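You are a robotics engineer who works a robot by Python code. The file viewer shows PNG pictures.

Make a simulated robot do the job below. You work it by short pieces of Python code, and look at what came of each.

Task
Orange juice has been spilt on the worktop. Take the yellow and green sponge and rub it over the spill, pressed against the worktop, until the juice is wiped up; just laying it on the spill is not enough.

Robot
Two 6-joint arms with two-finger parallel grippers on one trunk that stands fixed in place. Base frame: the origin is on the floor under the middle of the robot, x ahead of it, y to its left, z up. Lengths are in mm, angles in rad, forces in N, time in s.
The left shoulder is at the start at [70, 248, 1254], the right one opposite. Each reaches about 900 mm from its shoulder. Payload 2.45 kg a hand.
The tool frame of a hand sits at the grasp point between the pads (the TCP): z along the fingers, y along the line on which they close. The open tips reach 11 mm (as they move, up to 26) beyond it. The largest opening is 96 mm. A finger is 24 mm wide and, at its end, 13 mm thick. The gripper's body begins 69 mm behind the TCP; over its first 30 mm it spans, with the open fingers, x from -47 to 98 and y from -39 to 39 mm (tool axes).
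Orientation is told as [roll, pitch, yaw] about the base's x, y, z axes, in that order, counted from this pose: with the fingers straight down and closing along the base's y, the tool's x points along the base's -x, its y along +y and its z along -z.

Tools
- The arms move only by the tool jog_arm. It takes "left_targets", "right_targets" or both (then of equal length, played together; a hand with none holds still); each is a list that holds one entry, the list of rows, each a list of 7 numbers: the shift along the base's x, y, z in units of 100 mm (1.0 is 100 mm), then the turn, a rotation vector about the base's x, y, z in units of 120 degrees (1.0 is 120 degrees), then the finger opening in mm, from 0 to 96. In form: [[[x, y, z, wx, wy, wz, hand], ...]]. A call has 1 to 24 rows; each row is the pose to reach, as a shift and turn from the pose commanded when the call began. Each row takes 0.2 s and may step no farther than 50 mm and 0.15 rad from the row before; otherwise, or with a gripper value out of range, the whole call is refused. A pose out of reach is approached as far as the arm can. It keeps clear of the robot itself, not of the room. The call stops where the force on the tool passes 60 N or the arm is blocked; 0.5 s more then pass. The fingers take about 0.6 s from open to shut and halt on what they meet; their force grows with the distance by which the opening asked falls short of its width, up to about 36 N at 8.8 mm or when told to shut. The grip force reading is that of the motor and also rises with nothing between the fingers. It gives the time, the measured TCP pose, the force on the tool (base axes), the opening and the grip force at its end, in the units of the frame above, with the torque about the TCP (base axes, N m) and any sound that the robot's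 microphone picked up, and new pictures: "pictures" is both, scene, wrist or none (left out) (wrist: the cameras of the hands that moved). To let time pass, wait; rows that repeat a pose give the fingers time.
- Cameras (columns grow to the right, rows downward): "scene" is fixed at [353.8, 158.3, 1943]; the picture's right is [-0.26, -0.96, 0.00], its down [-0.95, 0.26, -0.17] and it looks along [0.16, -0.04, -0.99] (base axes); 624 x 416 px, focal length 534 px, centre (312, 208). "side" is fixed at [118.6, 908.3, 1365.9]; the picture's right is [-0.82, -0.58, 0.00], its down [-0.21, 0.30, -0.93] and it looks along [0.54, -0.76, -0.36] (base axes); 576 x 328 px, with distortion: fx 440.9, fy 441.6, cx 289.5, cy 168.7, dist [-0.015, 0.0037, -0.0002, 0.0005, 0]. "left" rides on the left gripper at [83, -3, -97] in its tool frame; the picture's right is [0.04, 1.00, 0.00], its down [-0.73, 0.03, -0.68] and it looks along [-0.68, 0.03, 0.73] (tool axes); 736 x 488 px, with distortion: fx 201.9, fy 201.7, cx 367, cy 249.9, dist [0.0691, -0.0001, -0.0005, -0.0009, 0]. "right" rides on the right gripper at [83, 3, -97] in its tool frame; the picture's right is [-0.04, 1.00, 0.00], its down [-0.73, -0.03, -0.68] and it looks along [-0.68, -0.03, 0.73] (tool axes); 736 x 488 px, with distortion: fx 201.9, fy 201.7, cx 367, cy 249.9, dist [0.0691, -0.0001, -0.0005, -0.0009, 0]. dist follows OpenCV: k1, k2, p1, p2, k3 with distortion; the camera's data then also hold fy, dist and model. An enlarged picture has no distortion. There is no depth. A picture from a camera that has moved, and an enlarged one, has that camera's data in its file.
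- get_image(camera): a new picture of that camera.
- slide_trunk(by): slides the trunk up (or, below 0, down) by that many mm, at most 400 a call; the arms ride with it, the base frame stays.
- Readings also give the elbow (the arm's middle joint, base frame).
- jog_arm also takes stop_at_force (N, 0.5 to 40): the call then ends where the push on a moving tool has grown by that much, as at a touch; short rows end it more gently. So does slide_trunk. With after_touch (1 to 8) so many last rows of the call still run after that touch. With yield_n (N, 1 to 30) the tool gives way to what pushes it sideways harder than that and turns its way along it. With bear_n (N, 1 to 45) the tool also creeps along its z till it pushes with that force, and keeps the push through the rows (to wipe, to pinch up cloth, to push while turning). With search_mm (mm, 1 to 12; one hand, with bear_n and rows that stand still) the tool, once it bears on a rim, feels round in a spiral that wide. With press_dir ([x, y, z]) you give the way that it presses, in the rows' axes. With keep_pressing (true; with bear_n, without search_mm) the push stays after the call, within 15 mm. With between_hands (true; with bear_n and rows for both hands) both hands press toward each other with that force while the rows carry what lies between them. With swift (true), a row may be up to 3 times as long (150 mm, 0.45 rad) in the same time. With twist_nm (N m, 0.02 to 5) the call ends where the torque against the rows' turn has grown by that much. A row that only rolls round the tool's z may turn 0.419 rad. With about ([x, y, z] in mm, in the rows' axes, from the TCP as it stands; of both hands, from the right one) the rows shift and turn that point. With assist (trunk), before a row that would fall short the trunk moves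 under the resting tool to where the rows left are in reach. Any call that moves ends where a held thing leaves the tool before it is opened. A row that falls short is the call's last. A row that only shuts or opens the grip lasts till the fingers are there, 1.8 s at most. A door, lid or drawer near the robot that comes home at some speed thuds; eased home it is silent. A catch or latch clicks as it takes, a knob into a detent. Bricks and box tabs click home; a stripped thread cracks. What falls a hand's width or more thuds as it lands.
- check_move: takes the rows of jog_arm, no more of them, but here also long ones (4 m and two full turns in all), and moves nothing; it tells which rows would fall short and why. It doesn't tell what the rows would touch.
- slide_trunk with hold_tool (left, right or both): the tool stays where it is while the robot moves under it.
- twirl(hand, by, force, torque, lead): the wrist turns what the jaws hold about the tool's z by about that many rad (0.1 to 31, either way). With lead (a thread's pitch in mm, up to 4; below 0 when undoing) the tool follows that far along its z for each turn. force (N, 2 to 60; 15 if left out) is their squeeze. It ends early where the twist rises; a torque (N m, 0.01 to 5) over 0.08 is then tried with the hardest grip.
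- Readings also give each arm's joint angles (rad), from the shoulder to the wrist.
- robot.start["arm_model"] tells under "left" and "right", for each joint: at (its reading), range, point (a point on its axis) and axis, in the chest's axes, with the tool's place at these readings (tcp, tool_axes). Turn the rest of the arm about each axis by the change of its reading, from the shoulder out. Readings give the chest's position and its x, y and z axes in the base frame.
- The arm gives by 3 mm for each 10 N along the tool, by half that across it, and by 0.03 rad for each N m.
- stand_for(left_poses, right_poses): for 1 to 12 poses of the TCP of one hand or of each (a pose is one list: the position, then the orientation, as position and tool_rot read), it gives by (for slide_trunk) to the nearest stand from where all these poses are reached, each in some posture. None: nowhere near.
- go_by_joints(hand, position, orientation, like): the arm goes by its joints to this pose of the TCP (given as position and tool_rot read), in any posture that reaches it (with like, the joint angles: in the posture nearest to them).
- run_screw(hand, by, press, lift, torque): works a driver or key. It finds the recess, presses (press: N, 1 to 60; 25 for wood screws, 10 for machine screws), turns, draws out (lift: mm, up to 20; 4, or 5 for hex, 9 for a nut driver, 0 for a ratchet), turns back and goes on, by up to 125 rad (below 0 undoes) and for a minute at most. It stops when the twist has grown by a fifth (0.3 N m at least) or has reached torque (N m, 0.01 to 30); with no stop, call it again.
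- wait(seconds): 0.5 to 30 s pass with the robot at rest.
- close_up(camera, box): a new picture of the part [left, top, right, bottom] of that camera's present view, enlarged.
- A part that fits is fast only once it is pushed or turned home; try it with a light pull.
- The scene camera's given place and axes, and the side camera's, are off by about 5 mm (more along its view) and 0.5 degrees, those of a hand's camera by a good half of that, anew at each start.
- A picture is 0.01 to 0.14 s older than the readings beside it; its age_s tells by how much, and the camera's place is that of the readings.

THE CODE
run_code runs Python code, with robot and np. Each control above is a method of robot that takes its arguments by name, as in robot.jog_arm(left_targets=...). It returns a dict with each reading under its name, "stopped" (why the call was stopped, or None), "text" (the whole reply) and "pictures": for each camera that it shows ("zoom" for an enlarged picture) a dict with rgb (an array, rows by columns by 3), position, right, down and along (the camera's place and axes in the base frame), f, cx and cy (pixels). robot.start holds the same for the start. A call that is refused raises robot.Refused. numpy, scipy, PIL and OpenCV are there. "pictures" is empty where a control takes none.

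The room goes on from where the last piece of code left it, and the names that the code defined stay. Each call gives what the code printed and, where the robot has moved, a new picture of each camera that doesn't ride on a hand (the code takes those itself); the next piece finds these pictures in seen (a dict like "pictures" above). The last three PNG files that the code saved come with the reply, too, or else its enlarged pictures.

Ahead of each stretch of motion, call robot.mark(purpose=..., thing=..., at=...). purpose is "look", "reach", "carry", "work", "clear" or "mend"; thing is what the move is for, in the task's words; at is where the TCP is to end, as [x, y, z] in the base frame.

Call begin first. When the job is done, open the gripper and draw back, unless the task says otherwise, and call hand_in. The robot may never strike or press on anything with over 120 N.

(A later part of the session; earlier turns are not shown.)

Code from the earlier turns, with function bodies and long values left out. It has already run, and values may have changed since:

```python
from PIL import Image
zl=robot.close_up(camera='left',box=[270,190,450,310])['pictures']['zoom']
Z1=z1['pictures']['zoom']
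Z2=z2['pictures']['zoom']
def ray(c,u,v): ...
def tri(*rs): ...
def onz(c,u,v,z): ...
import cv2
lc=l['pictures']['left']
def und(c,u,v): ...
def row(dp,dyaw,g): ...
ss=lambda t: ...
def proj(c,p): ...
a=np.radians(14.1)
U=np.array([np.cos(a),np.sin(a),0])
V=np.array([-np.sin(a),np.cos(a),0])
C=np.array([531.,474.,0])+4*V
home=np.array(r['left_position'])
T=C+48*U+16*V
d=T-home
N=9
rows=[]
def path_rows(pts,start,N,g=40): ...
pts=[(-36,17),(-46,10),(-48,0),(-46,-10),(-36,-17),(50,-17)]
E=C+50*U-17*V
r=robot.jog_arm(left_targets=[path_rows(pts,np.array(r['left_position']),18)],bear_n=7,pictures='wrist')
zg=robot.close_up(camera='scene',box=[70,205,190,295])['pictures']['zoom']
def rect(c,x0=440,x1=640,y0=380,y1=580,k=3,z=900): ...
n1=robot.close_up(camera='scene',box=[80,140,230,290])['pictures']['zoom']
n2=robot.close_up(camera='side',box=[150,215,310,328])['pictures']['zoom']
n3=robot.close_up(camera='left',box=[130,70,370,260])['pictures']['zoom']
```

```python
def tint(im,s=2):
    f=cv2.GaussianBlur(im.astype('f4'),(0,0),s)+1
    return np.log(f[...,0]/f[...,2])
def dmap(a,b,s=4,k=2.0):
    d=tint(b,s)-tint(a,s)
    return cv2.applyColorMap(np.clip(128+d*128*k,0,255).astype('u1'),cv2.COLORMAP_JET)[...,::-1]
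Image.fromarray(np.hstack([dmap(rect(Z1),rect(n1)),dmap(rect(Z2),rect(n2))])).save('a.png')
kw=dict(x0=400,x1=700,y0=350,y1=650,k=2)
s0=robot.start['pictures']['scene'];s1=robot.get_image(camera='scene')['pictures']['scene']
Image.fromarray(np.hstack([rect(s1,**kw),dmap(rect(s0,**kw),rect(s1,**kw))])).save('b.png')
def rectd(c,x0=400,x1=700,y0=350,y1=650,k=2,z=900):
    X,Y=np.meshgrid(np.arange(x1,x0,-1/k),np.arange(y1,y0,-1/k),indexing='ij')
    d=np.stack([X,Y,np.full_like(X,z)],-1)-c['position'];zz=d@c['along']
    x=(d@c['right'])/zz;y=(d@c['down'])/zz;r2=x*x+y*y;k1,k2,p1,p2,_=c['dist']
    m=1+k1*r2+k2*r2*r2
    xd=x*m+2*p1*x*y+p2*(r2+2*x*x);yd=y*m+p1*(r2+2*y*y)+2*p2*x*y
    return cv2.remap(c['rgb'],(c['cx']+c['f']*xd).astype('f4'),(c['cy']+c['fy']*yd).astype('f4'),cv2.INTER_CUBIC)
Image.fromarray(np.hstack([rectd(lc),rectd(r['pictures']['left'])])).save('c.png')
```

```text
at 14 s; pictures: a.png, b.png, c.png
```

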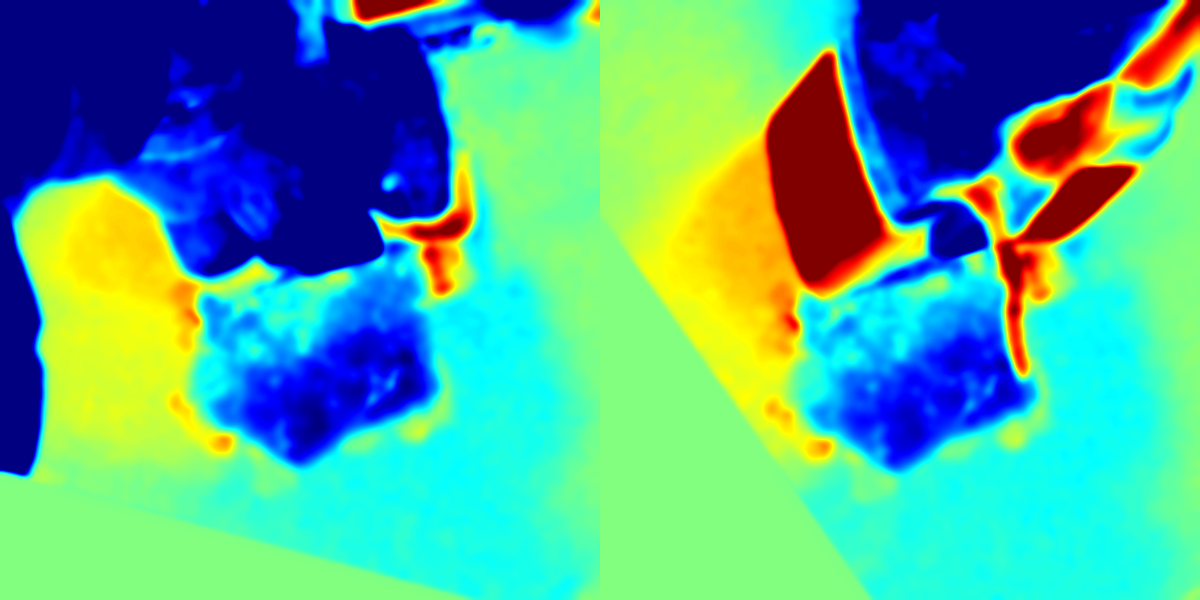

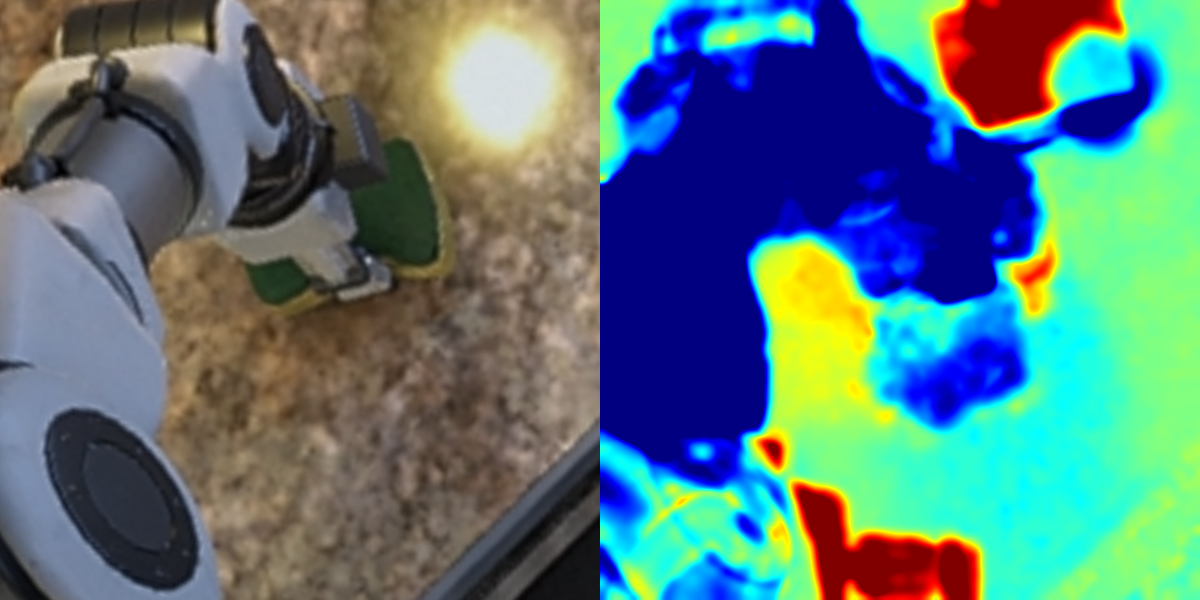

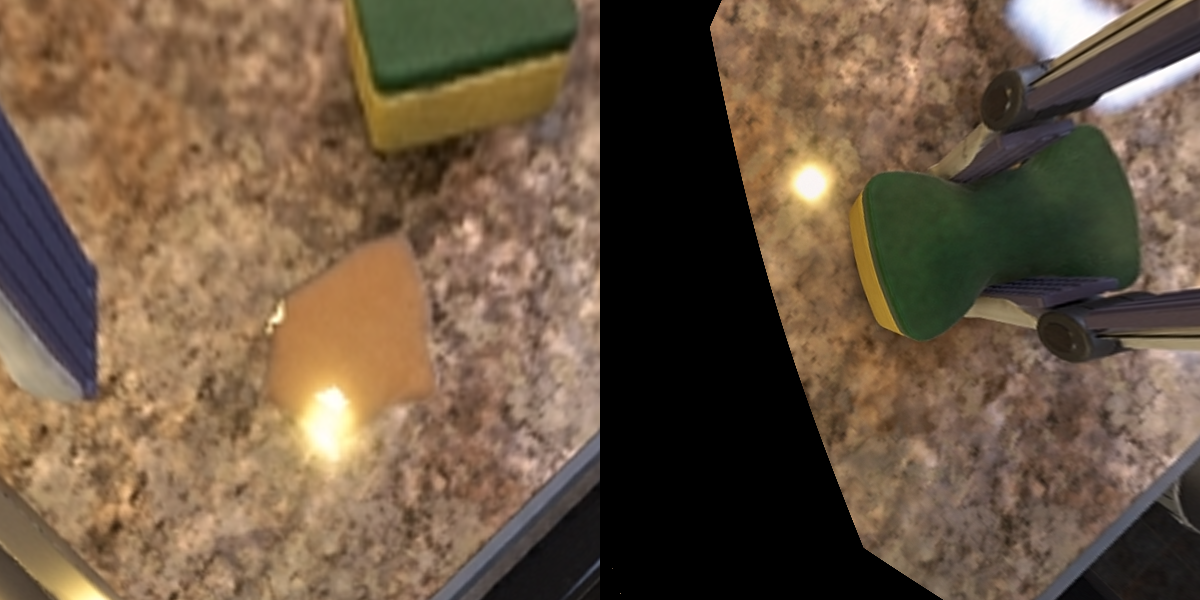

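```python
loop=[(56,0),(46,21),(-38,22),(-50,8),(-50,-6),(-38,-20),(38,-22),(50,-17)]
robot.mark(purpose='work',thing='orange juice spill, rubbed with the sponge',at=[582.,474.,931.])
prev=r
r=robot.jog_arm(left_targets=[path_rows(loop*2,np.array(r['left_position']),24)],bear_n=7,pictures='wrist');print(r['text'][:300])
m1=robot.close_up(camera='scene',box=[80,140,230,290])['pictures']['zoom']
m2=robot.close_up(camera='side',box=[150,215,310,328])['pictures']['zoom']
Image.fromarray(np.vstack([np.hstack([dmap(rect(Z1),rect(m1)),dmap(rect(Z2),rect(m2))]),np.hstack([dmap(rect(n1),rect(m1),k=3),dmap(rect(n2),rect(m2),k=3)])])).save('a.png')
Image.fromarray(np.hstack([rect(m1),rect(m2)])).save('b.png')
Image.fromarray(np.hstack([rectd(prev['pictures']['left']),rectd(r['pictures']['left'])])).save('c.png')
```

```text
clock: 18.8
left_position: [582.4, 473.9, 930.8]
left_tool_rot: [-0.009, 0.001, -1.322]
left_contact_force: [-2.3, -1.9, 6.9]
left_ft_torque: [-0.07, 0.06, -0.01]
left_finger_gap: 42.3
left_grasp_force: 8.4
left_joint angles: [2.04, 0.508, 0.0, 1.391, -0.38, -0.637, -1.471]
left_elbow: [376.5, 430.7
at 19 s; pictures: scene, side, a.png, b.png, c.png
```

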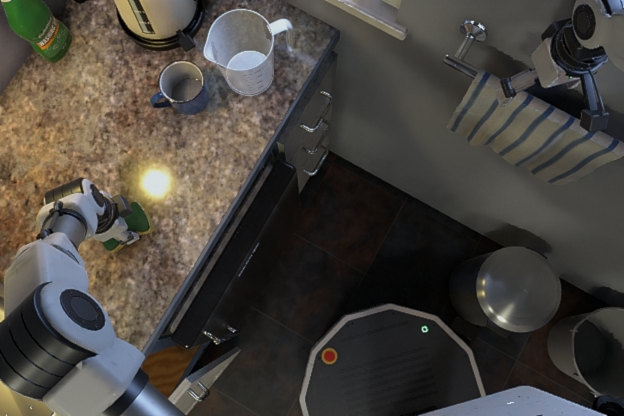

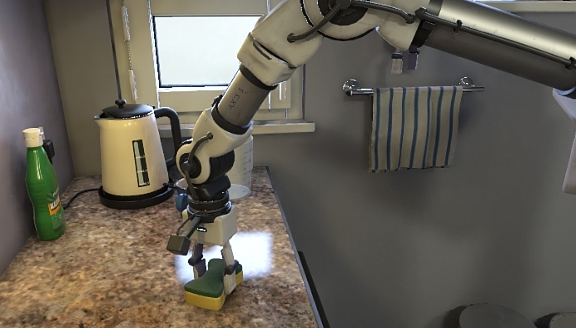

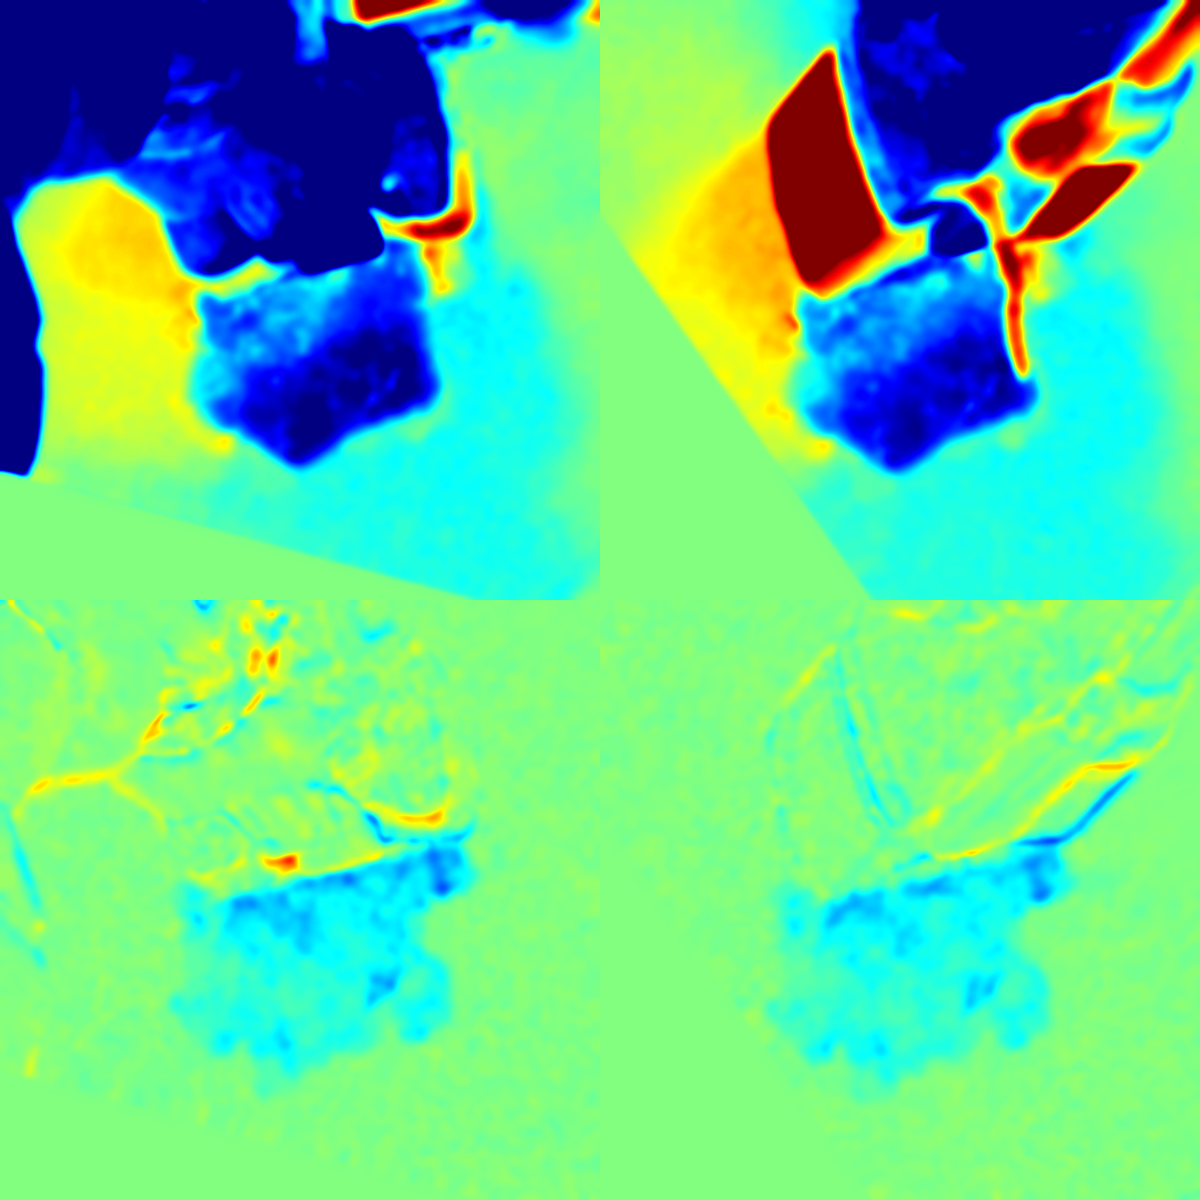

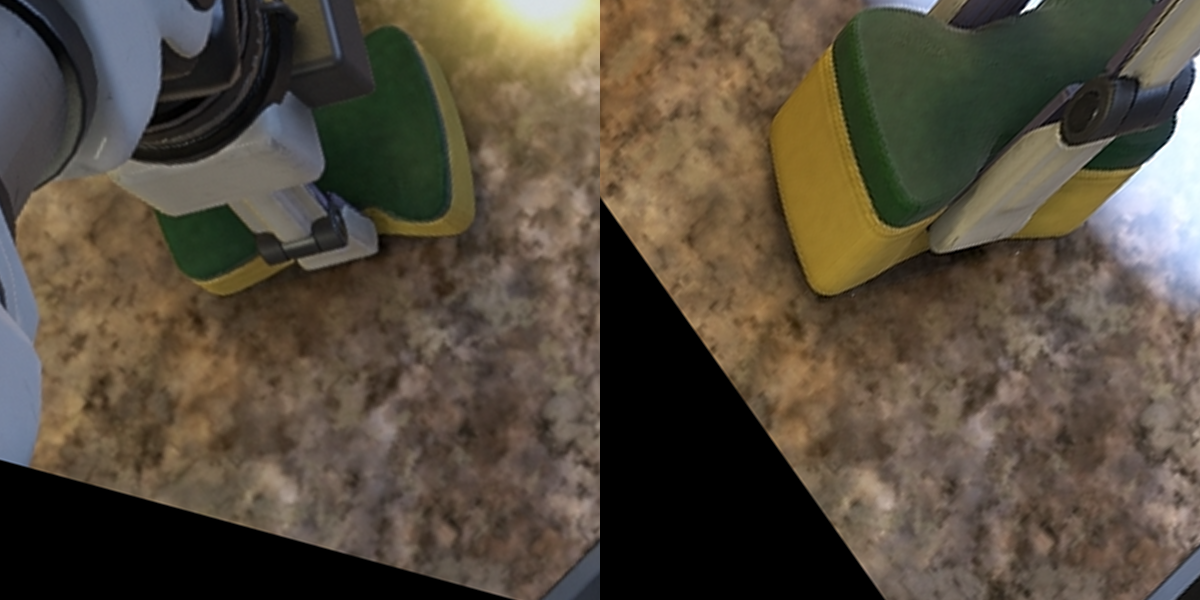

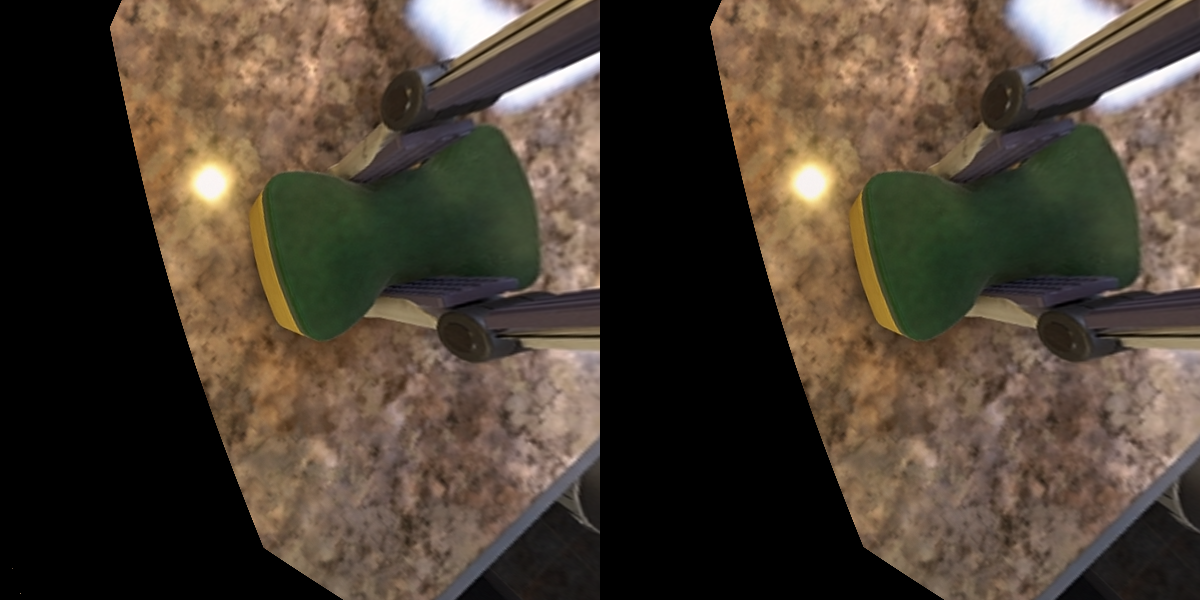

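```python
hist=[(n1,n2),(m1,m2)]
def snap():
    a_=robot.close_up(camera='scene',box=[80,140,230,290])['pictures']['zoom']
    b_=robot.close_up(camera='side',box=[150,215,310,328])['pictures']['zoom']
    hist.append((a_,b_))
def show():
    (p1,p2),(q1,q2)=hist[-2:]
    Image.fromarray(np.vstack([np.hstack([dmap(rect(Z1),rect(q1)),dmap(rect(Z2),rect(q2))]),np.hstack([dmap(rect(p1),rect(q1),k=5),dmap(rect(p2),rect(q2),k=5)])])).save('a.png')
    Image.fromarray(np.hstack([rect(q1),rect(q2)])).save('b.png')
    for h in hist:
        o=[]
        for c in h:
            t=tint(rect(c),2);ref=t[330:520,480:560].mean()
            o+=[t[320:420,230:400].mean()-ref,t[255:290,428:452].mean()-ref,t[432:452,212:234].mean()-ref]
        print(np.round(o,3))
loop=[(52,0),(42,18),(-40,18),(-50,6),(-50,-6),(-40,-18),(38,-19),(50,-17)]
r=robot.jog_arm(left_targets=[path_rows(loop*3,np.array(r['left_position']),24)],bear_n=7,pictures='wrist');print(r['text'][:200])
snap();show()
```

```text
clock: 24.1
left_position: [583.7, 473.8, 931.3]
left_tool_rot: [-0.01, 0.003, -1.325]
left_contact_force: [-1.3, -0.3, 6.4]
left_ft_torque: [-0.03, 0.12, 0.0]
left_finger_gap: 42.3
left_grasp_force: 
[0.212 0.356 0.421 0.205 0.27  0.387]
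[0.141 0.209 0.342 0.136 0.14  0.309]
[0.098 0.085 0.28  0.1   0.047 0.257]
at 24 s; pictures: scene, side, a.png, b.png
```

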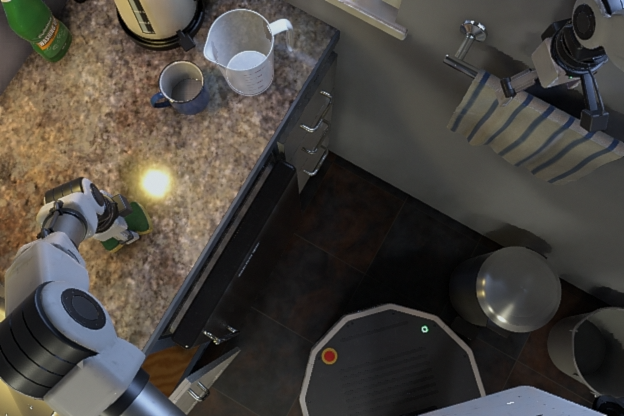

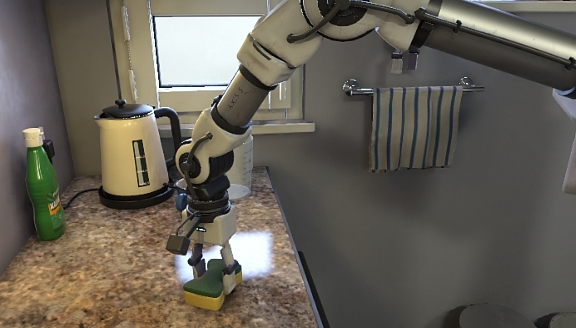

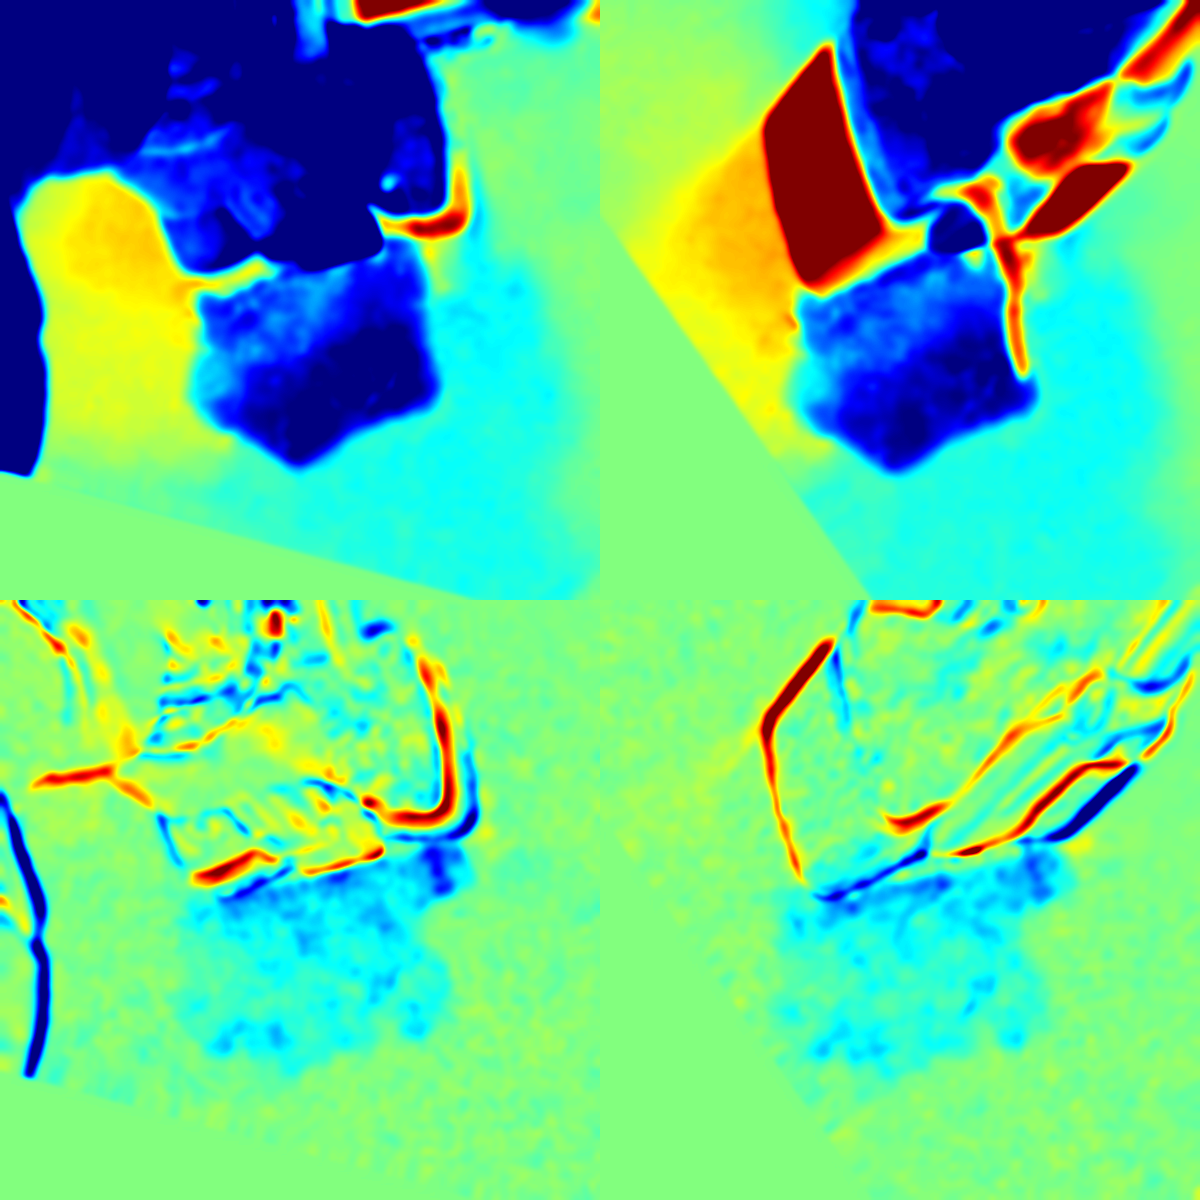

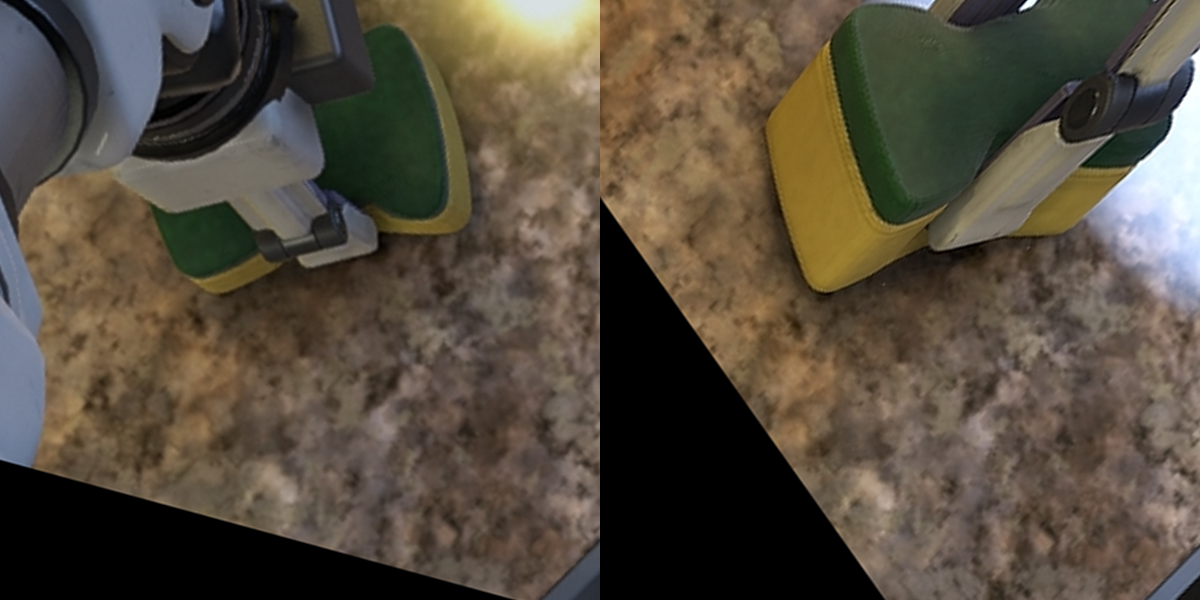

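```python
loop=[(60,-4),(50,16),(-38,17),(-48,6),(-48,-6),(-38,-18),(38,-20),(50,-17)]
r=robot.jog_arm(left_targets=[path_rows(loop*3,np.array(r['left_position']),24)],bear_n=8,pictures='wrist');print(r['text'][:200])
snap();show()
o=[]
for c in (Z1,Z2):
    t=tint(rect(c),2);ref=t[330:520,480:560].mean()
    o+=[t[320:420,230:400].mean()-ref,t[255:290,428:452].mean()-ref,t[432:452,212:234].mean()-ref]
print('orig',np.round(o,3))
```

```text
clock: 29.4
left_position: [582.5, 472.7, 929.9]
left_tool_rot: [-0.012, 0.003, -1.325]
left_contact_force: [-4.0, -1.3, 8.1]
left_ft_torque: [-0.03, 0.11, -0.01]
left_finger_gap: 42.8
left_grasp_forc
[0.212 0.356 0.421 0.205 0.27  0.387]
[0.141 0.209 0.342 0.136 0.14  0.309]
[0.098 0.085 0.28  0.1   0.047 0.257]
[0.083 0.059 0.278 0.086 0.03  0.252]
orig [ 0.432 -0.023  0.141  0.389 -0.071  0.151]
at 29 s; pictures: scene, side, a.png, b.png
```

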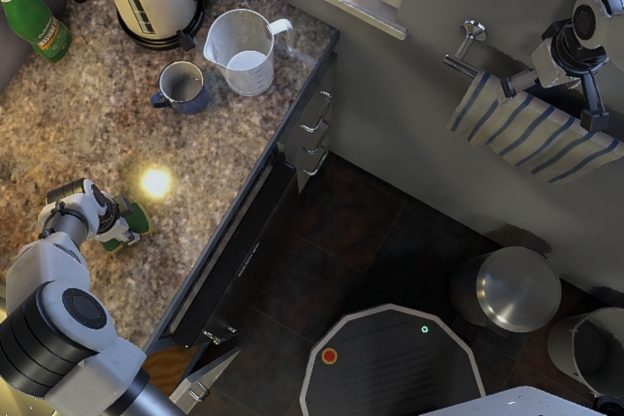

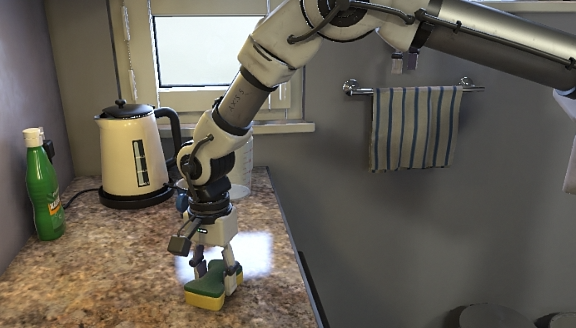

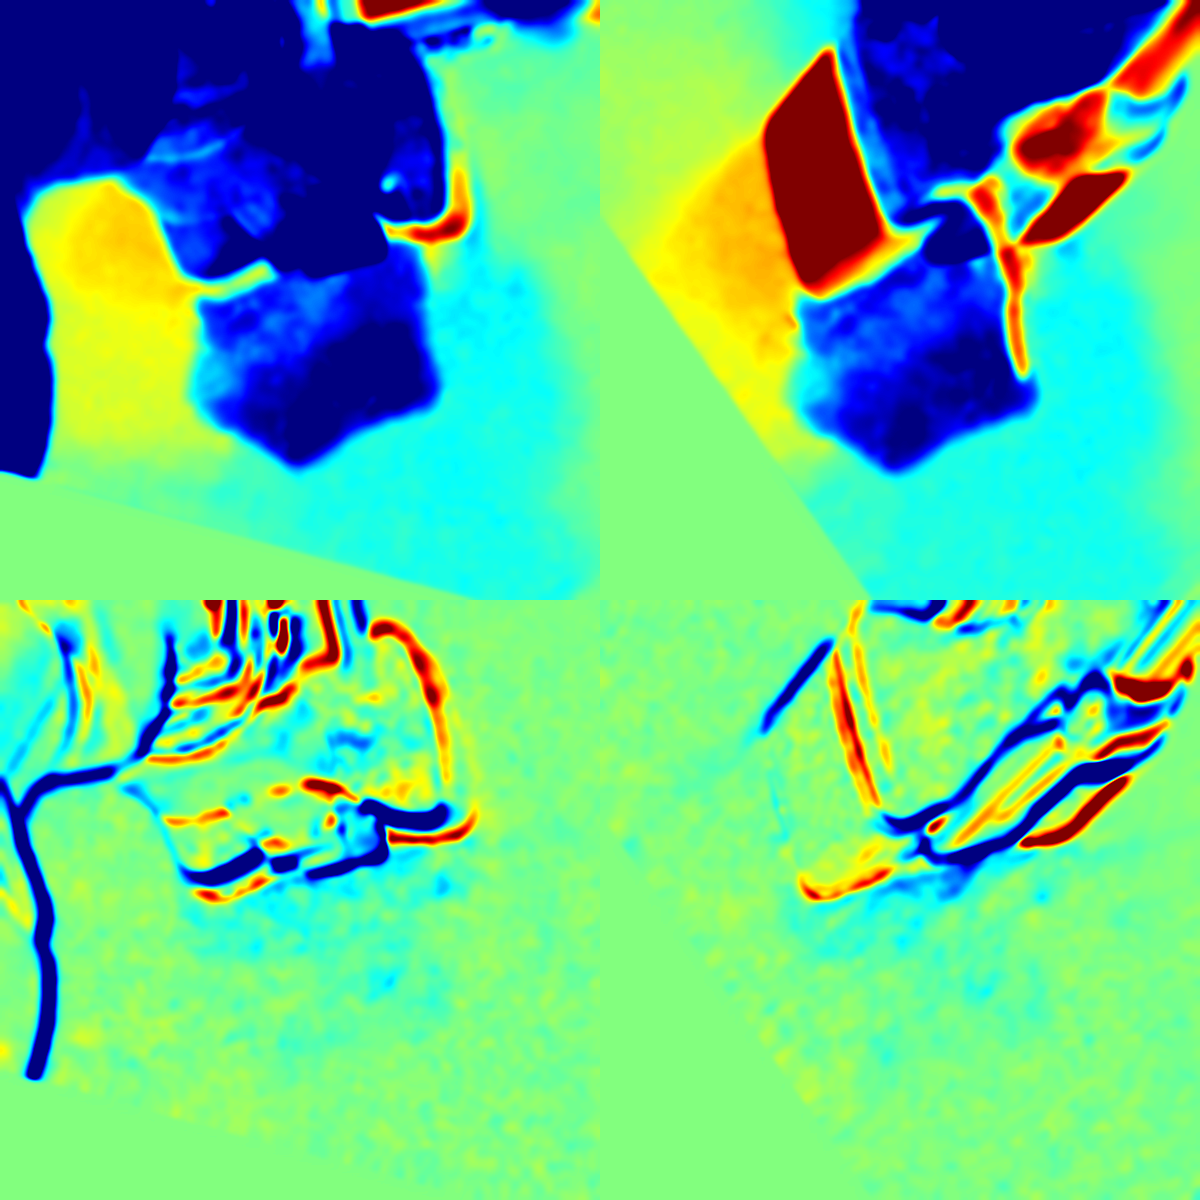

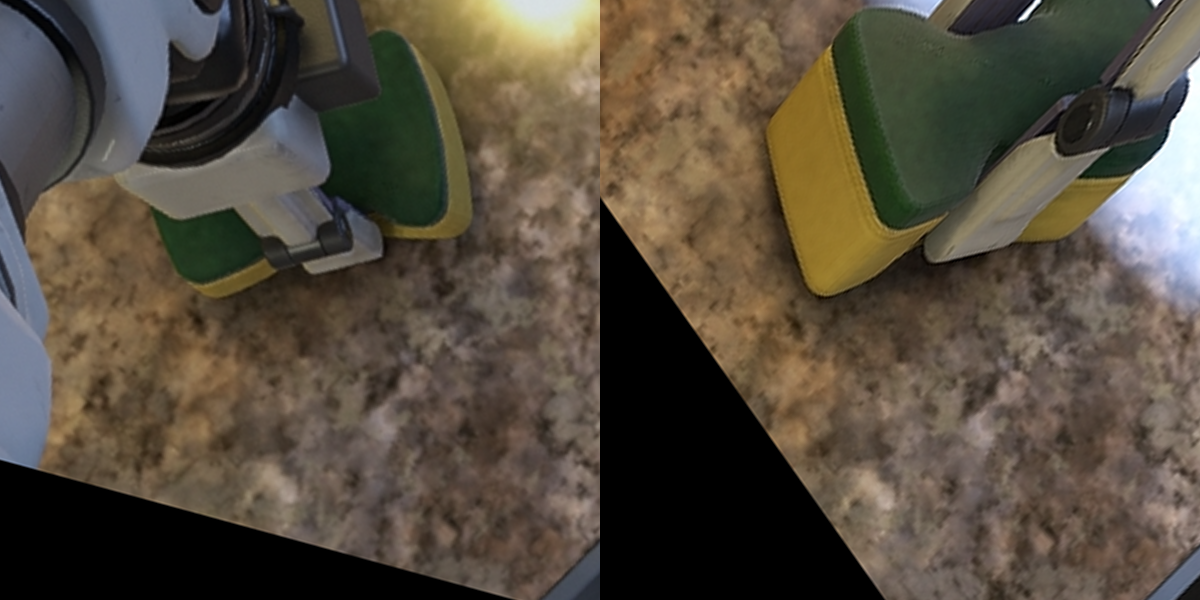

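```python
T=np.array([662.,426.,934.])
robot.mark(purpose='carry',thing='yellow and green sponge',at=T.tolist())
d=T-np.array(r['left_position']);d[2]+=2   # the arm springs down as the push ends
N=9;rows=[]
for i in range(1,N+1):
    t=i/N;q=d*ss(np.clip((t-0.11)/0.75,0,1));q[2]=d[2]*min(1,t*3)+22*np.sin(np.pi*t)**1.2 if i<N else d[2]
    rows.append(row(q,0,40))
r=robot.jog_arm(left_targets=[rows],pictures='wrist');print(r['text'][:250])
snap();q1,q2=hist[-1]
Image.fromarray(np.hstack([dmap(rect(Z1),rect(q1),k=3),dmap(rect(Z2),rect(q2),k=3)])).save('a.png')
Image.fromarray(np.hstack([rect(q2),rectd(r['pictures']['left'],440,640,380,580,3)])).save('b.png')
Image.fromarray(q2['rgb']).save('c.png')
```

```text
clock: 31.5
left_position: [662.0, 425.6, 933.4]
left_tool_rot: [-0.003, 0.0, -1.325]
left_contact_force: [0.7, -0.1, 4.1]
left_ft_torque: [-0.02, 0.01, 0.04]
left_finger_gap: 42.2
left_grasp_force: 8.5
left_joint angles: [1.888, 0.326, 0.0, 1.061, -
at 32 s; pictures: scene, side, a.png, b.png, c.png
```

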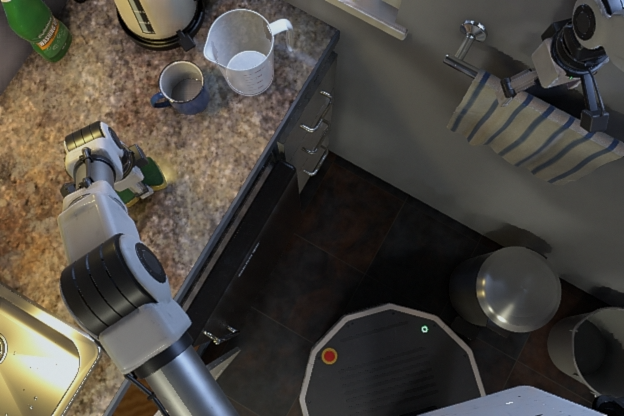

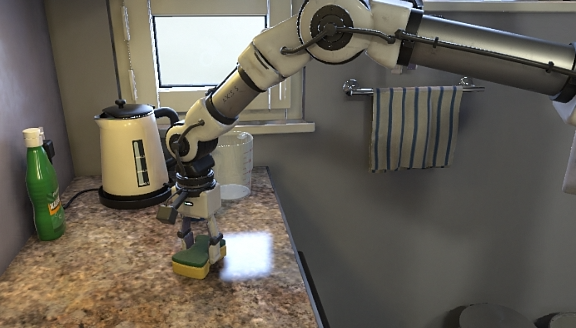

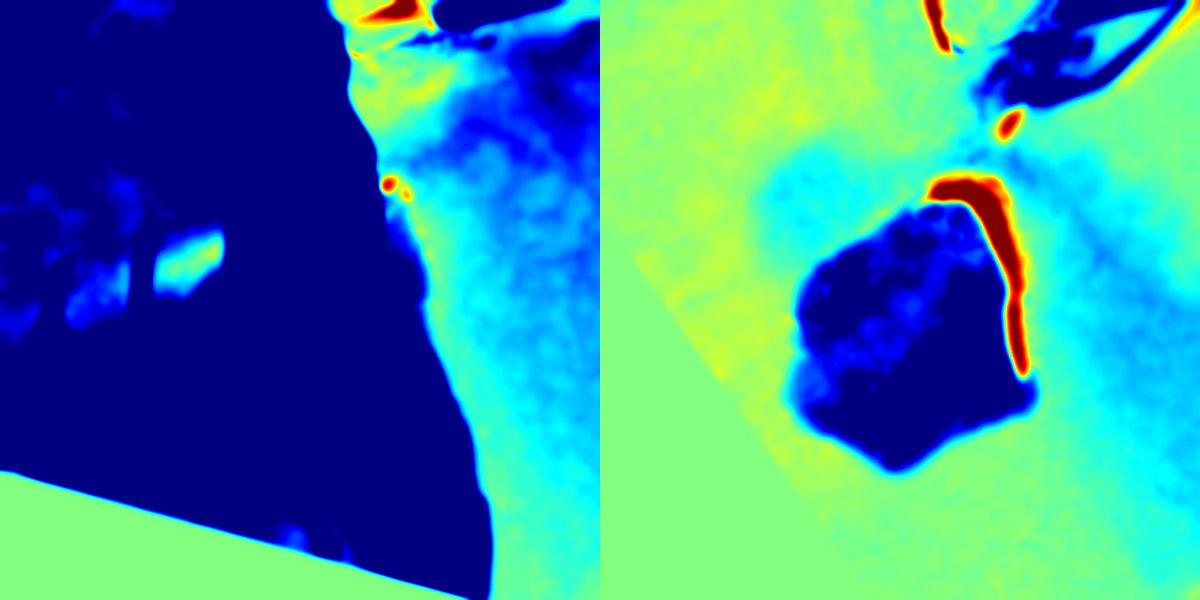

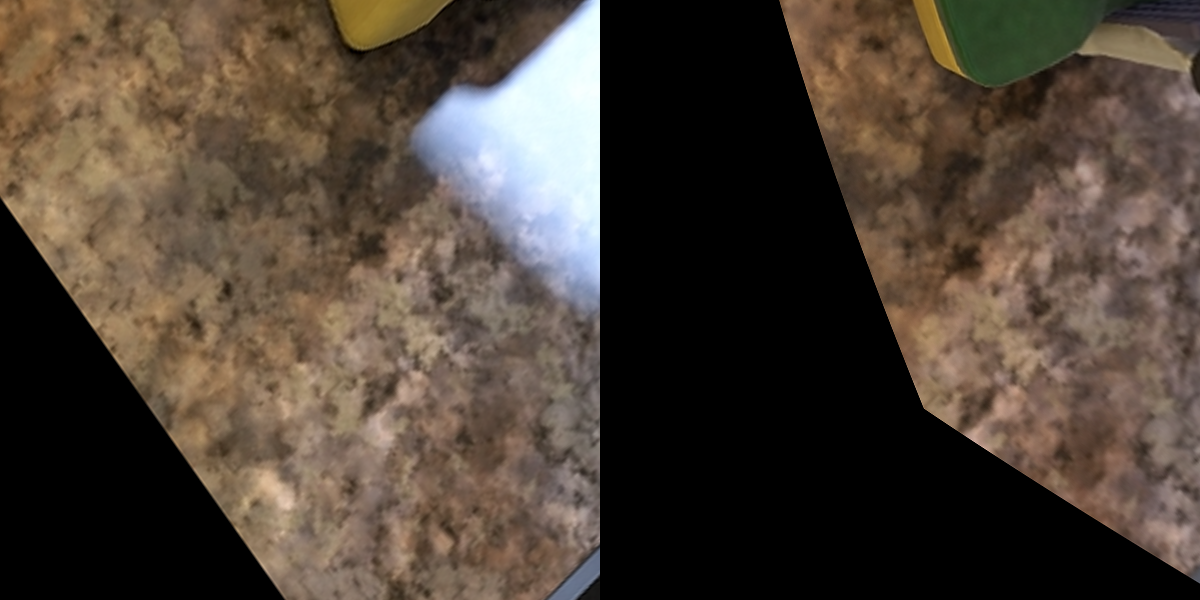

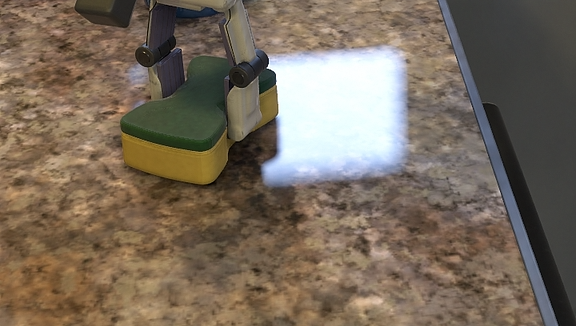

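```python
p=np.array(r['left_position']);d=np.array([-90,60,130.])
robot.mark(purpose='clear',thing='yellow and green sponge',at=(p+d).tolist())
rows=[row([0,0,0],0,90)]
N=8
for i in range(1,N+1):
    t=i/N;q=d*ss(np.clip((t-0.3)/0.7,0,1));q[2]=d[2]*ss(t**0.85)
    rows.append(row(q,0,96))
r=robot.jog_arm(left_targets=[rows],pictures='wrist');print(r['text'][:250])
snap();q1,q2=hist[-1]
Image.fromarray(np.hstack([dmap(rect(Z1),rect(q1),k=3),dmap(rect(Z2),rect(q2),k=3)])).save('a.png')
Image.fromarray(q1['rgb']).save('b.png')
Image.fromarray(r['pictures']['left']['rgb']).save('c.png')
```

```text
clock: 34.3
left_position: [573.6, 486.8, 1061.8]
left_tool_rot: [0.002, 0.001, -1.325]
left_contact_force: [0.3, -0.2, -0.2]
left_ft_torque: [-0.01, -0.01, 0.01]
left_finger_gap: 96.1
left_grasp_force: 0.0
left_joint angles: [2.353, 0.574, 0.0, 1.47
at 34 s; pictures: scene, side, a.png, b.png, c.png
```

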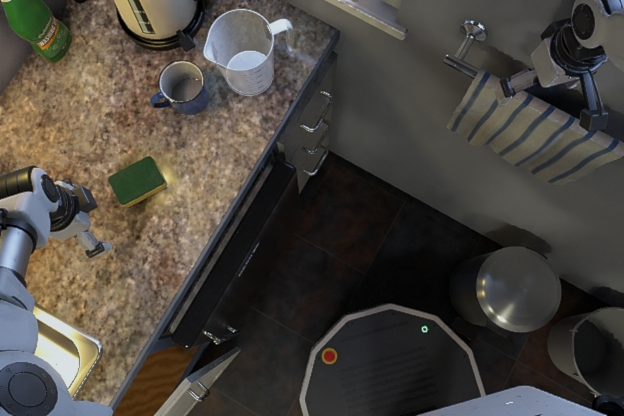

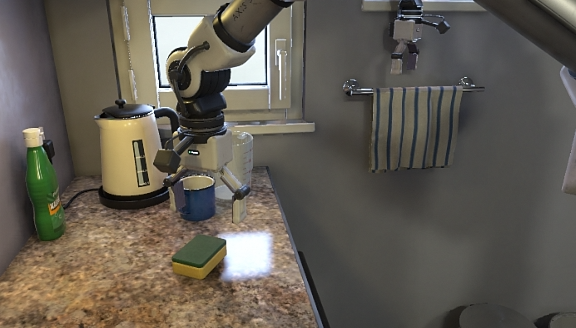

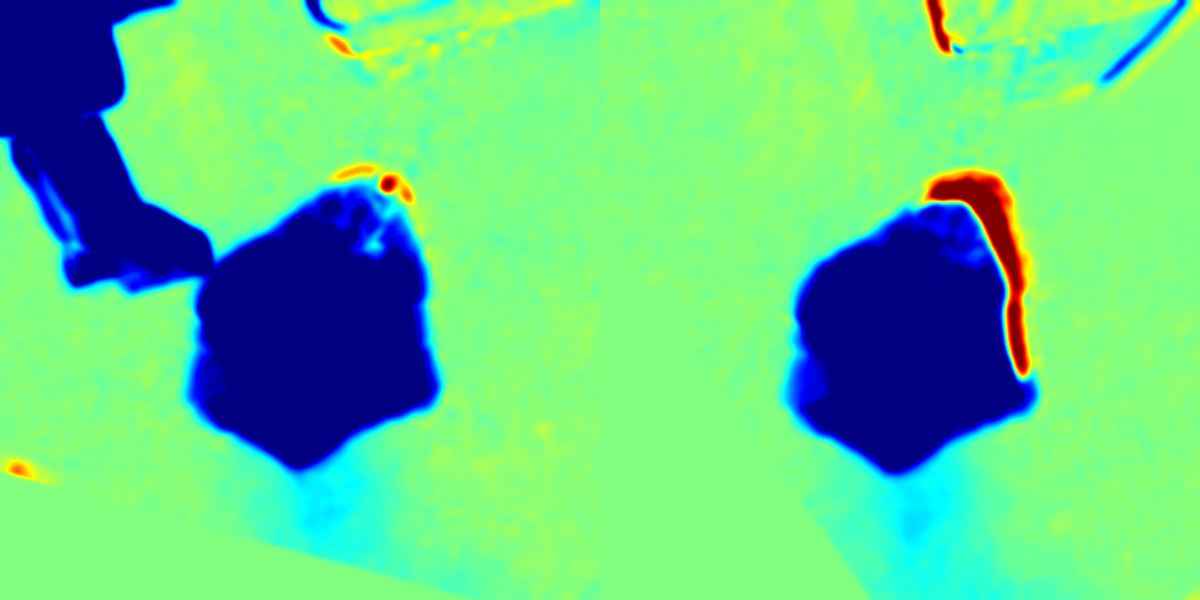

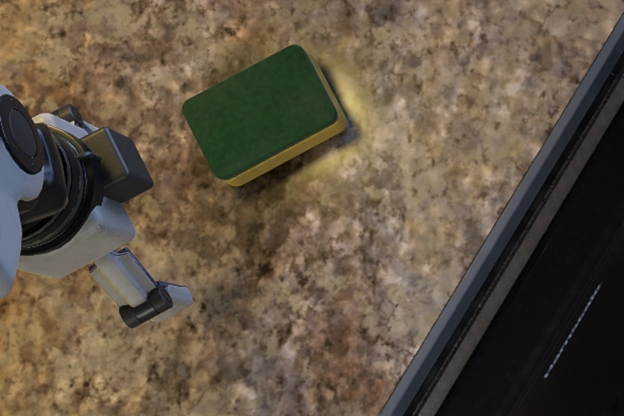

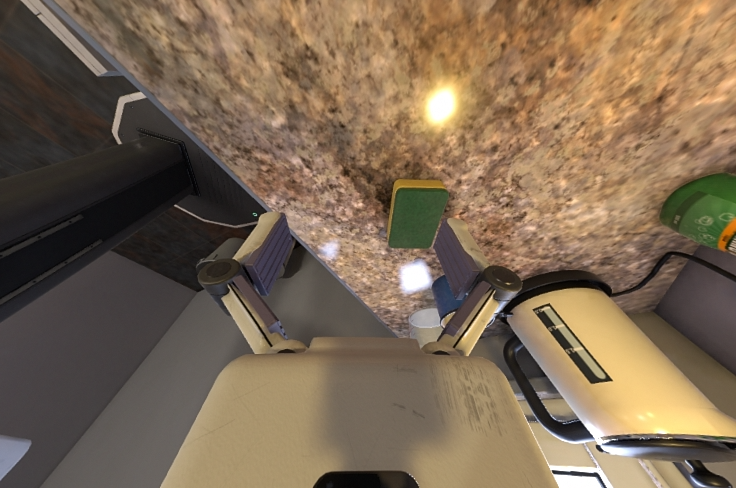

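Request:
hand_in()

```text
Handed in.
```

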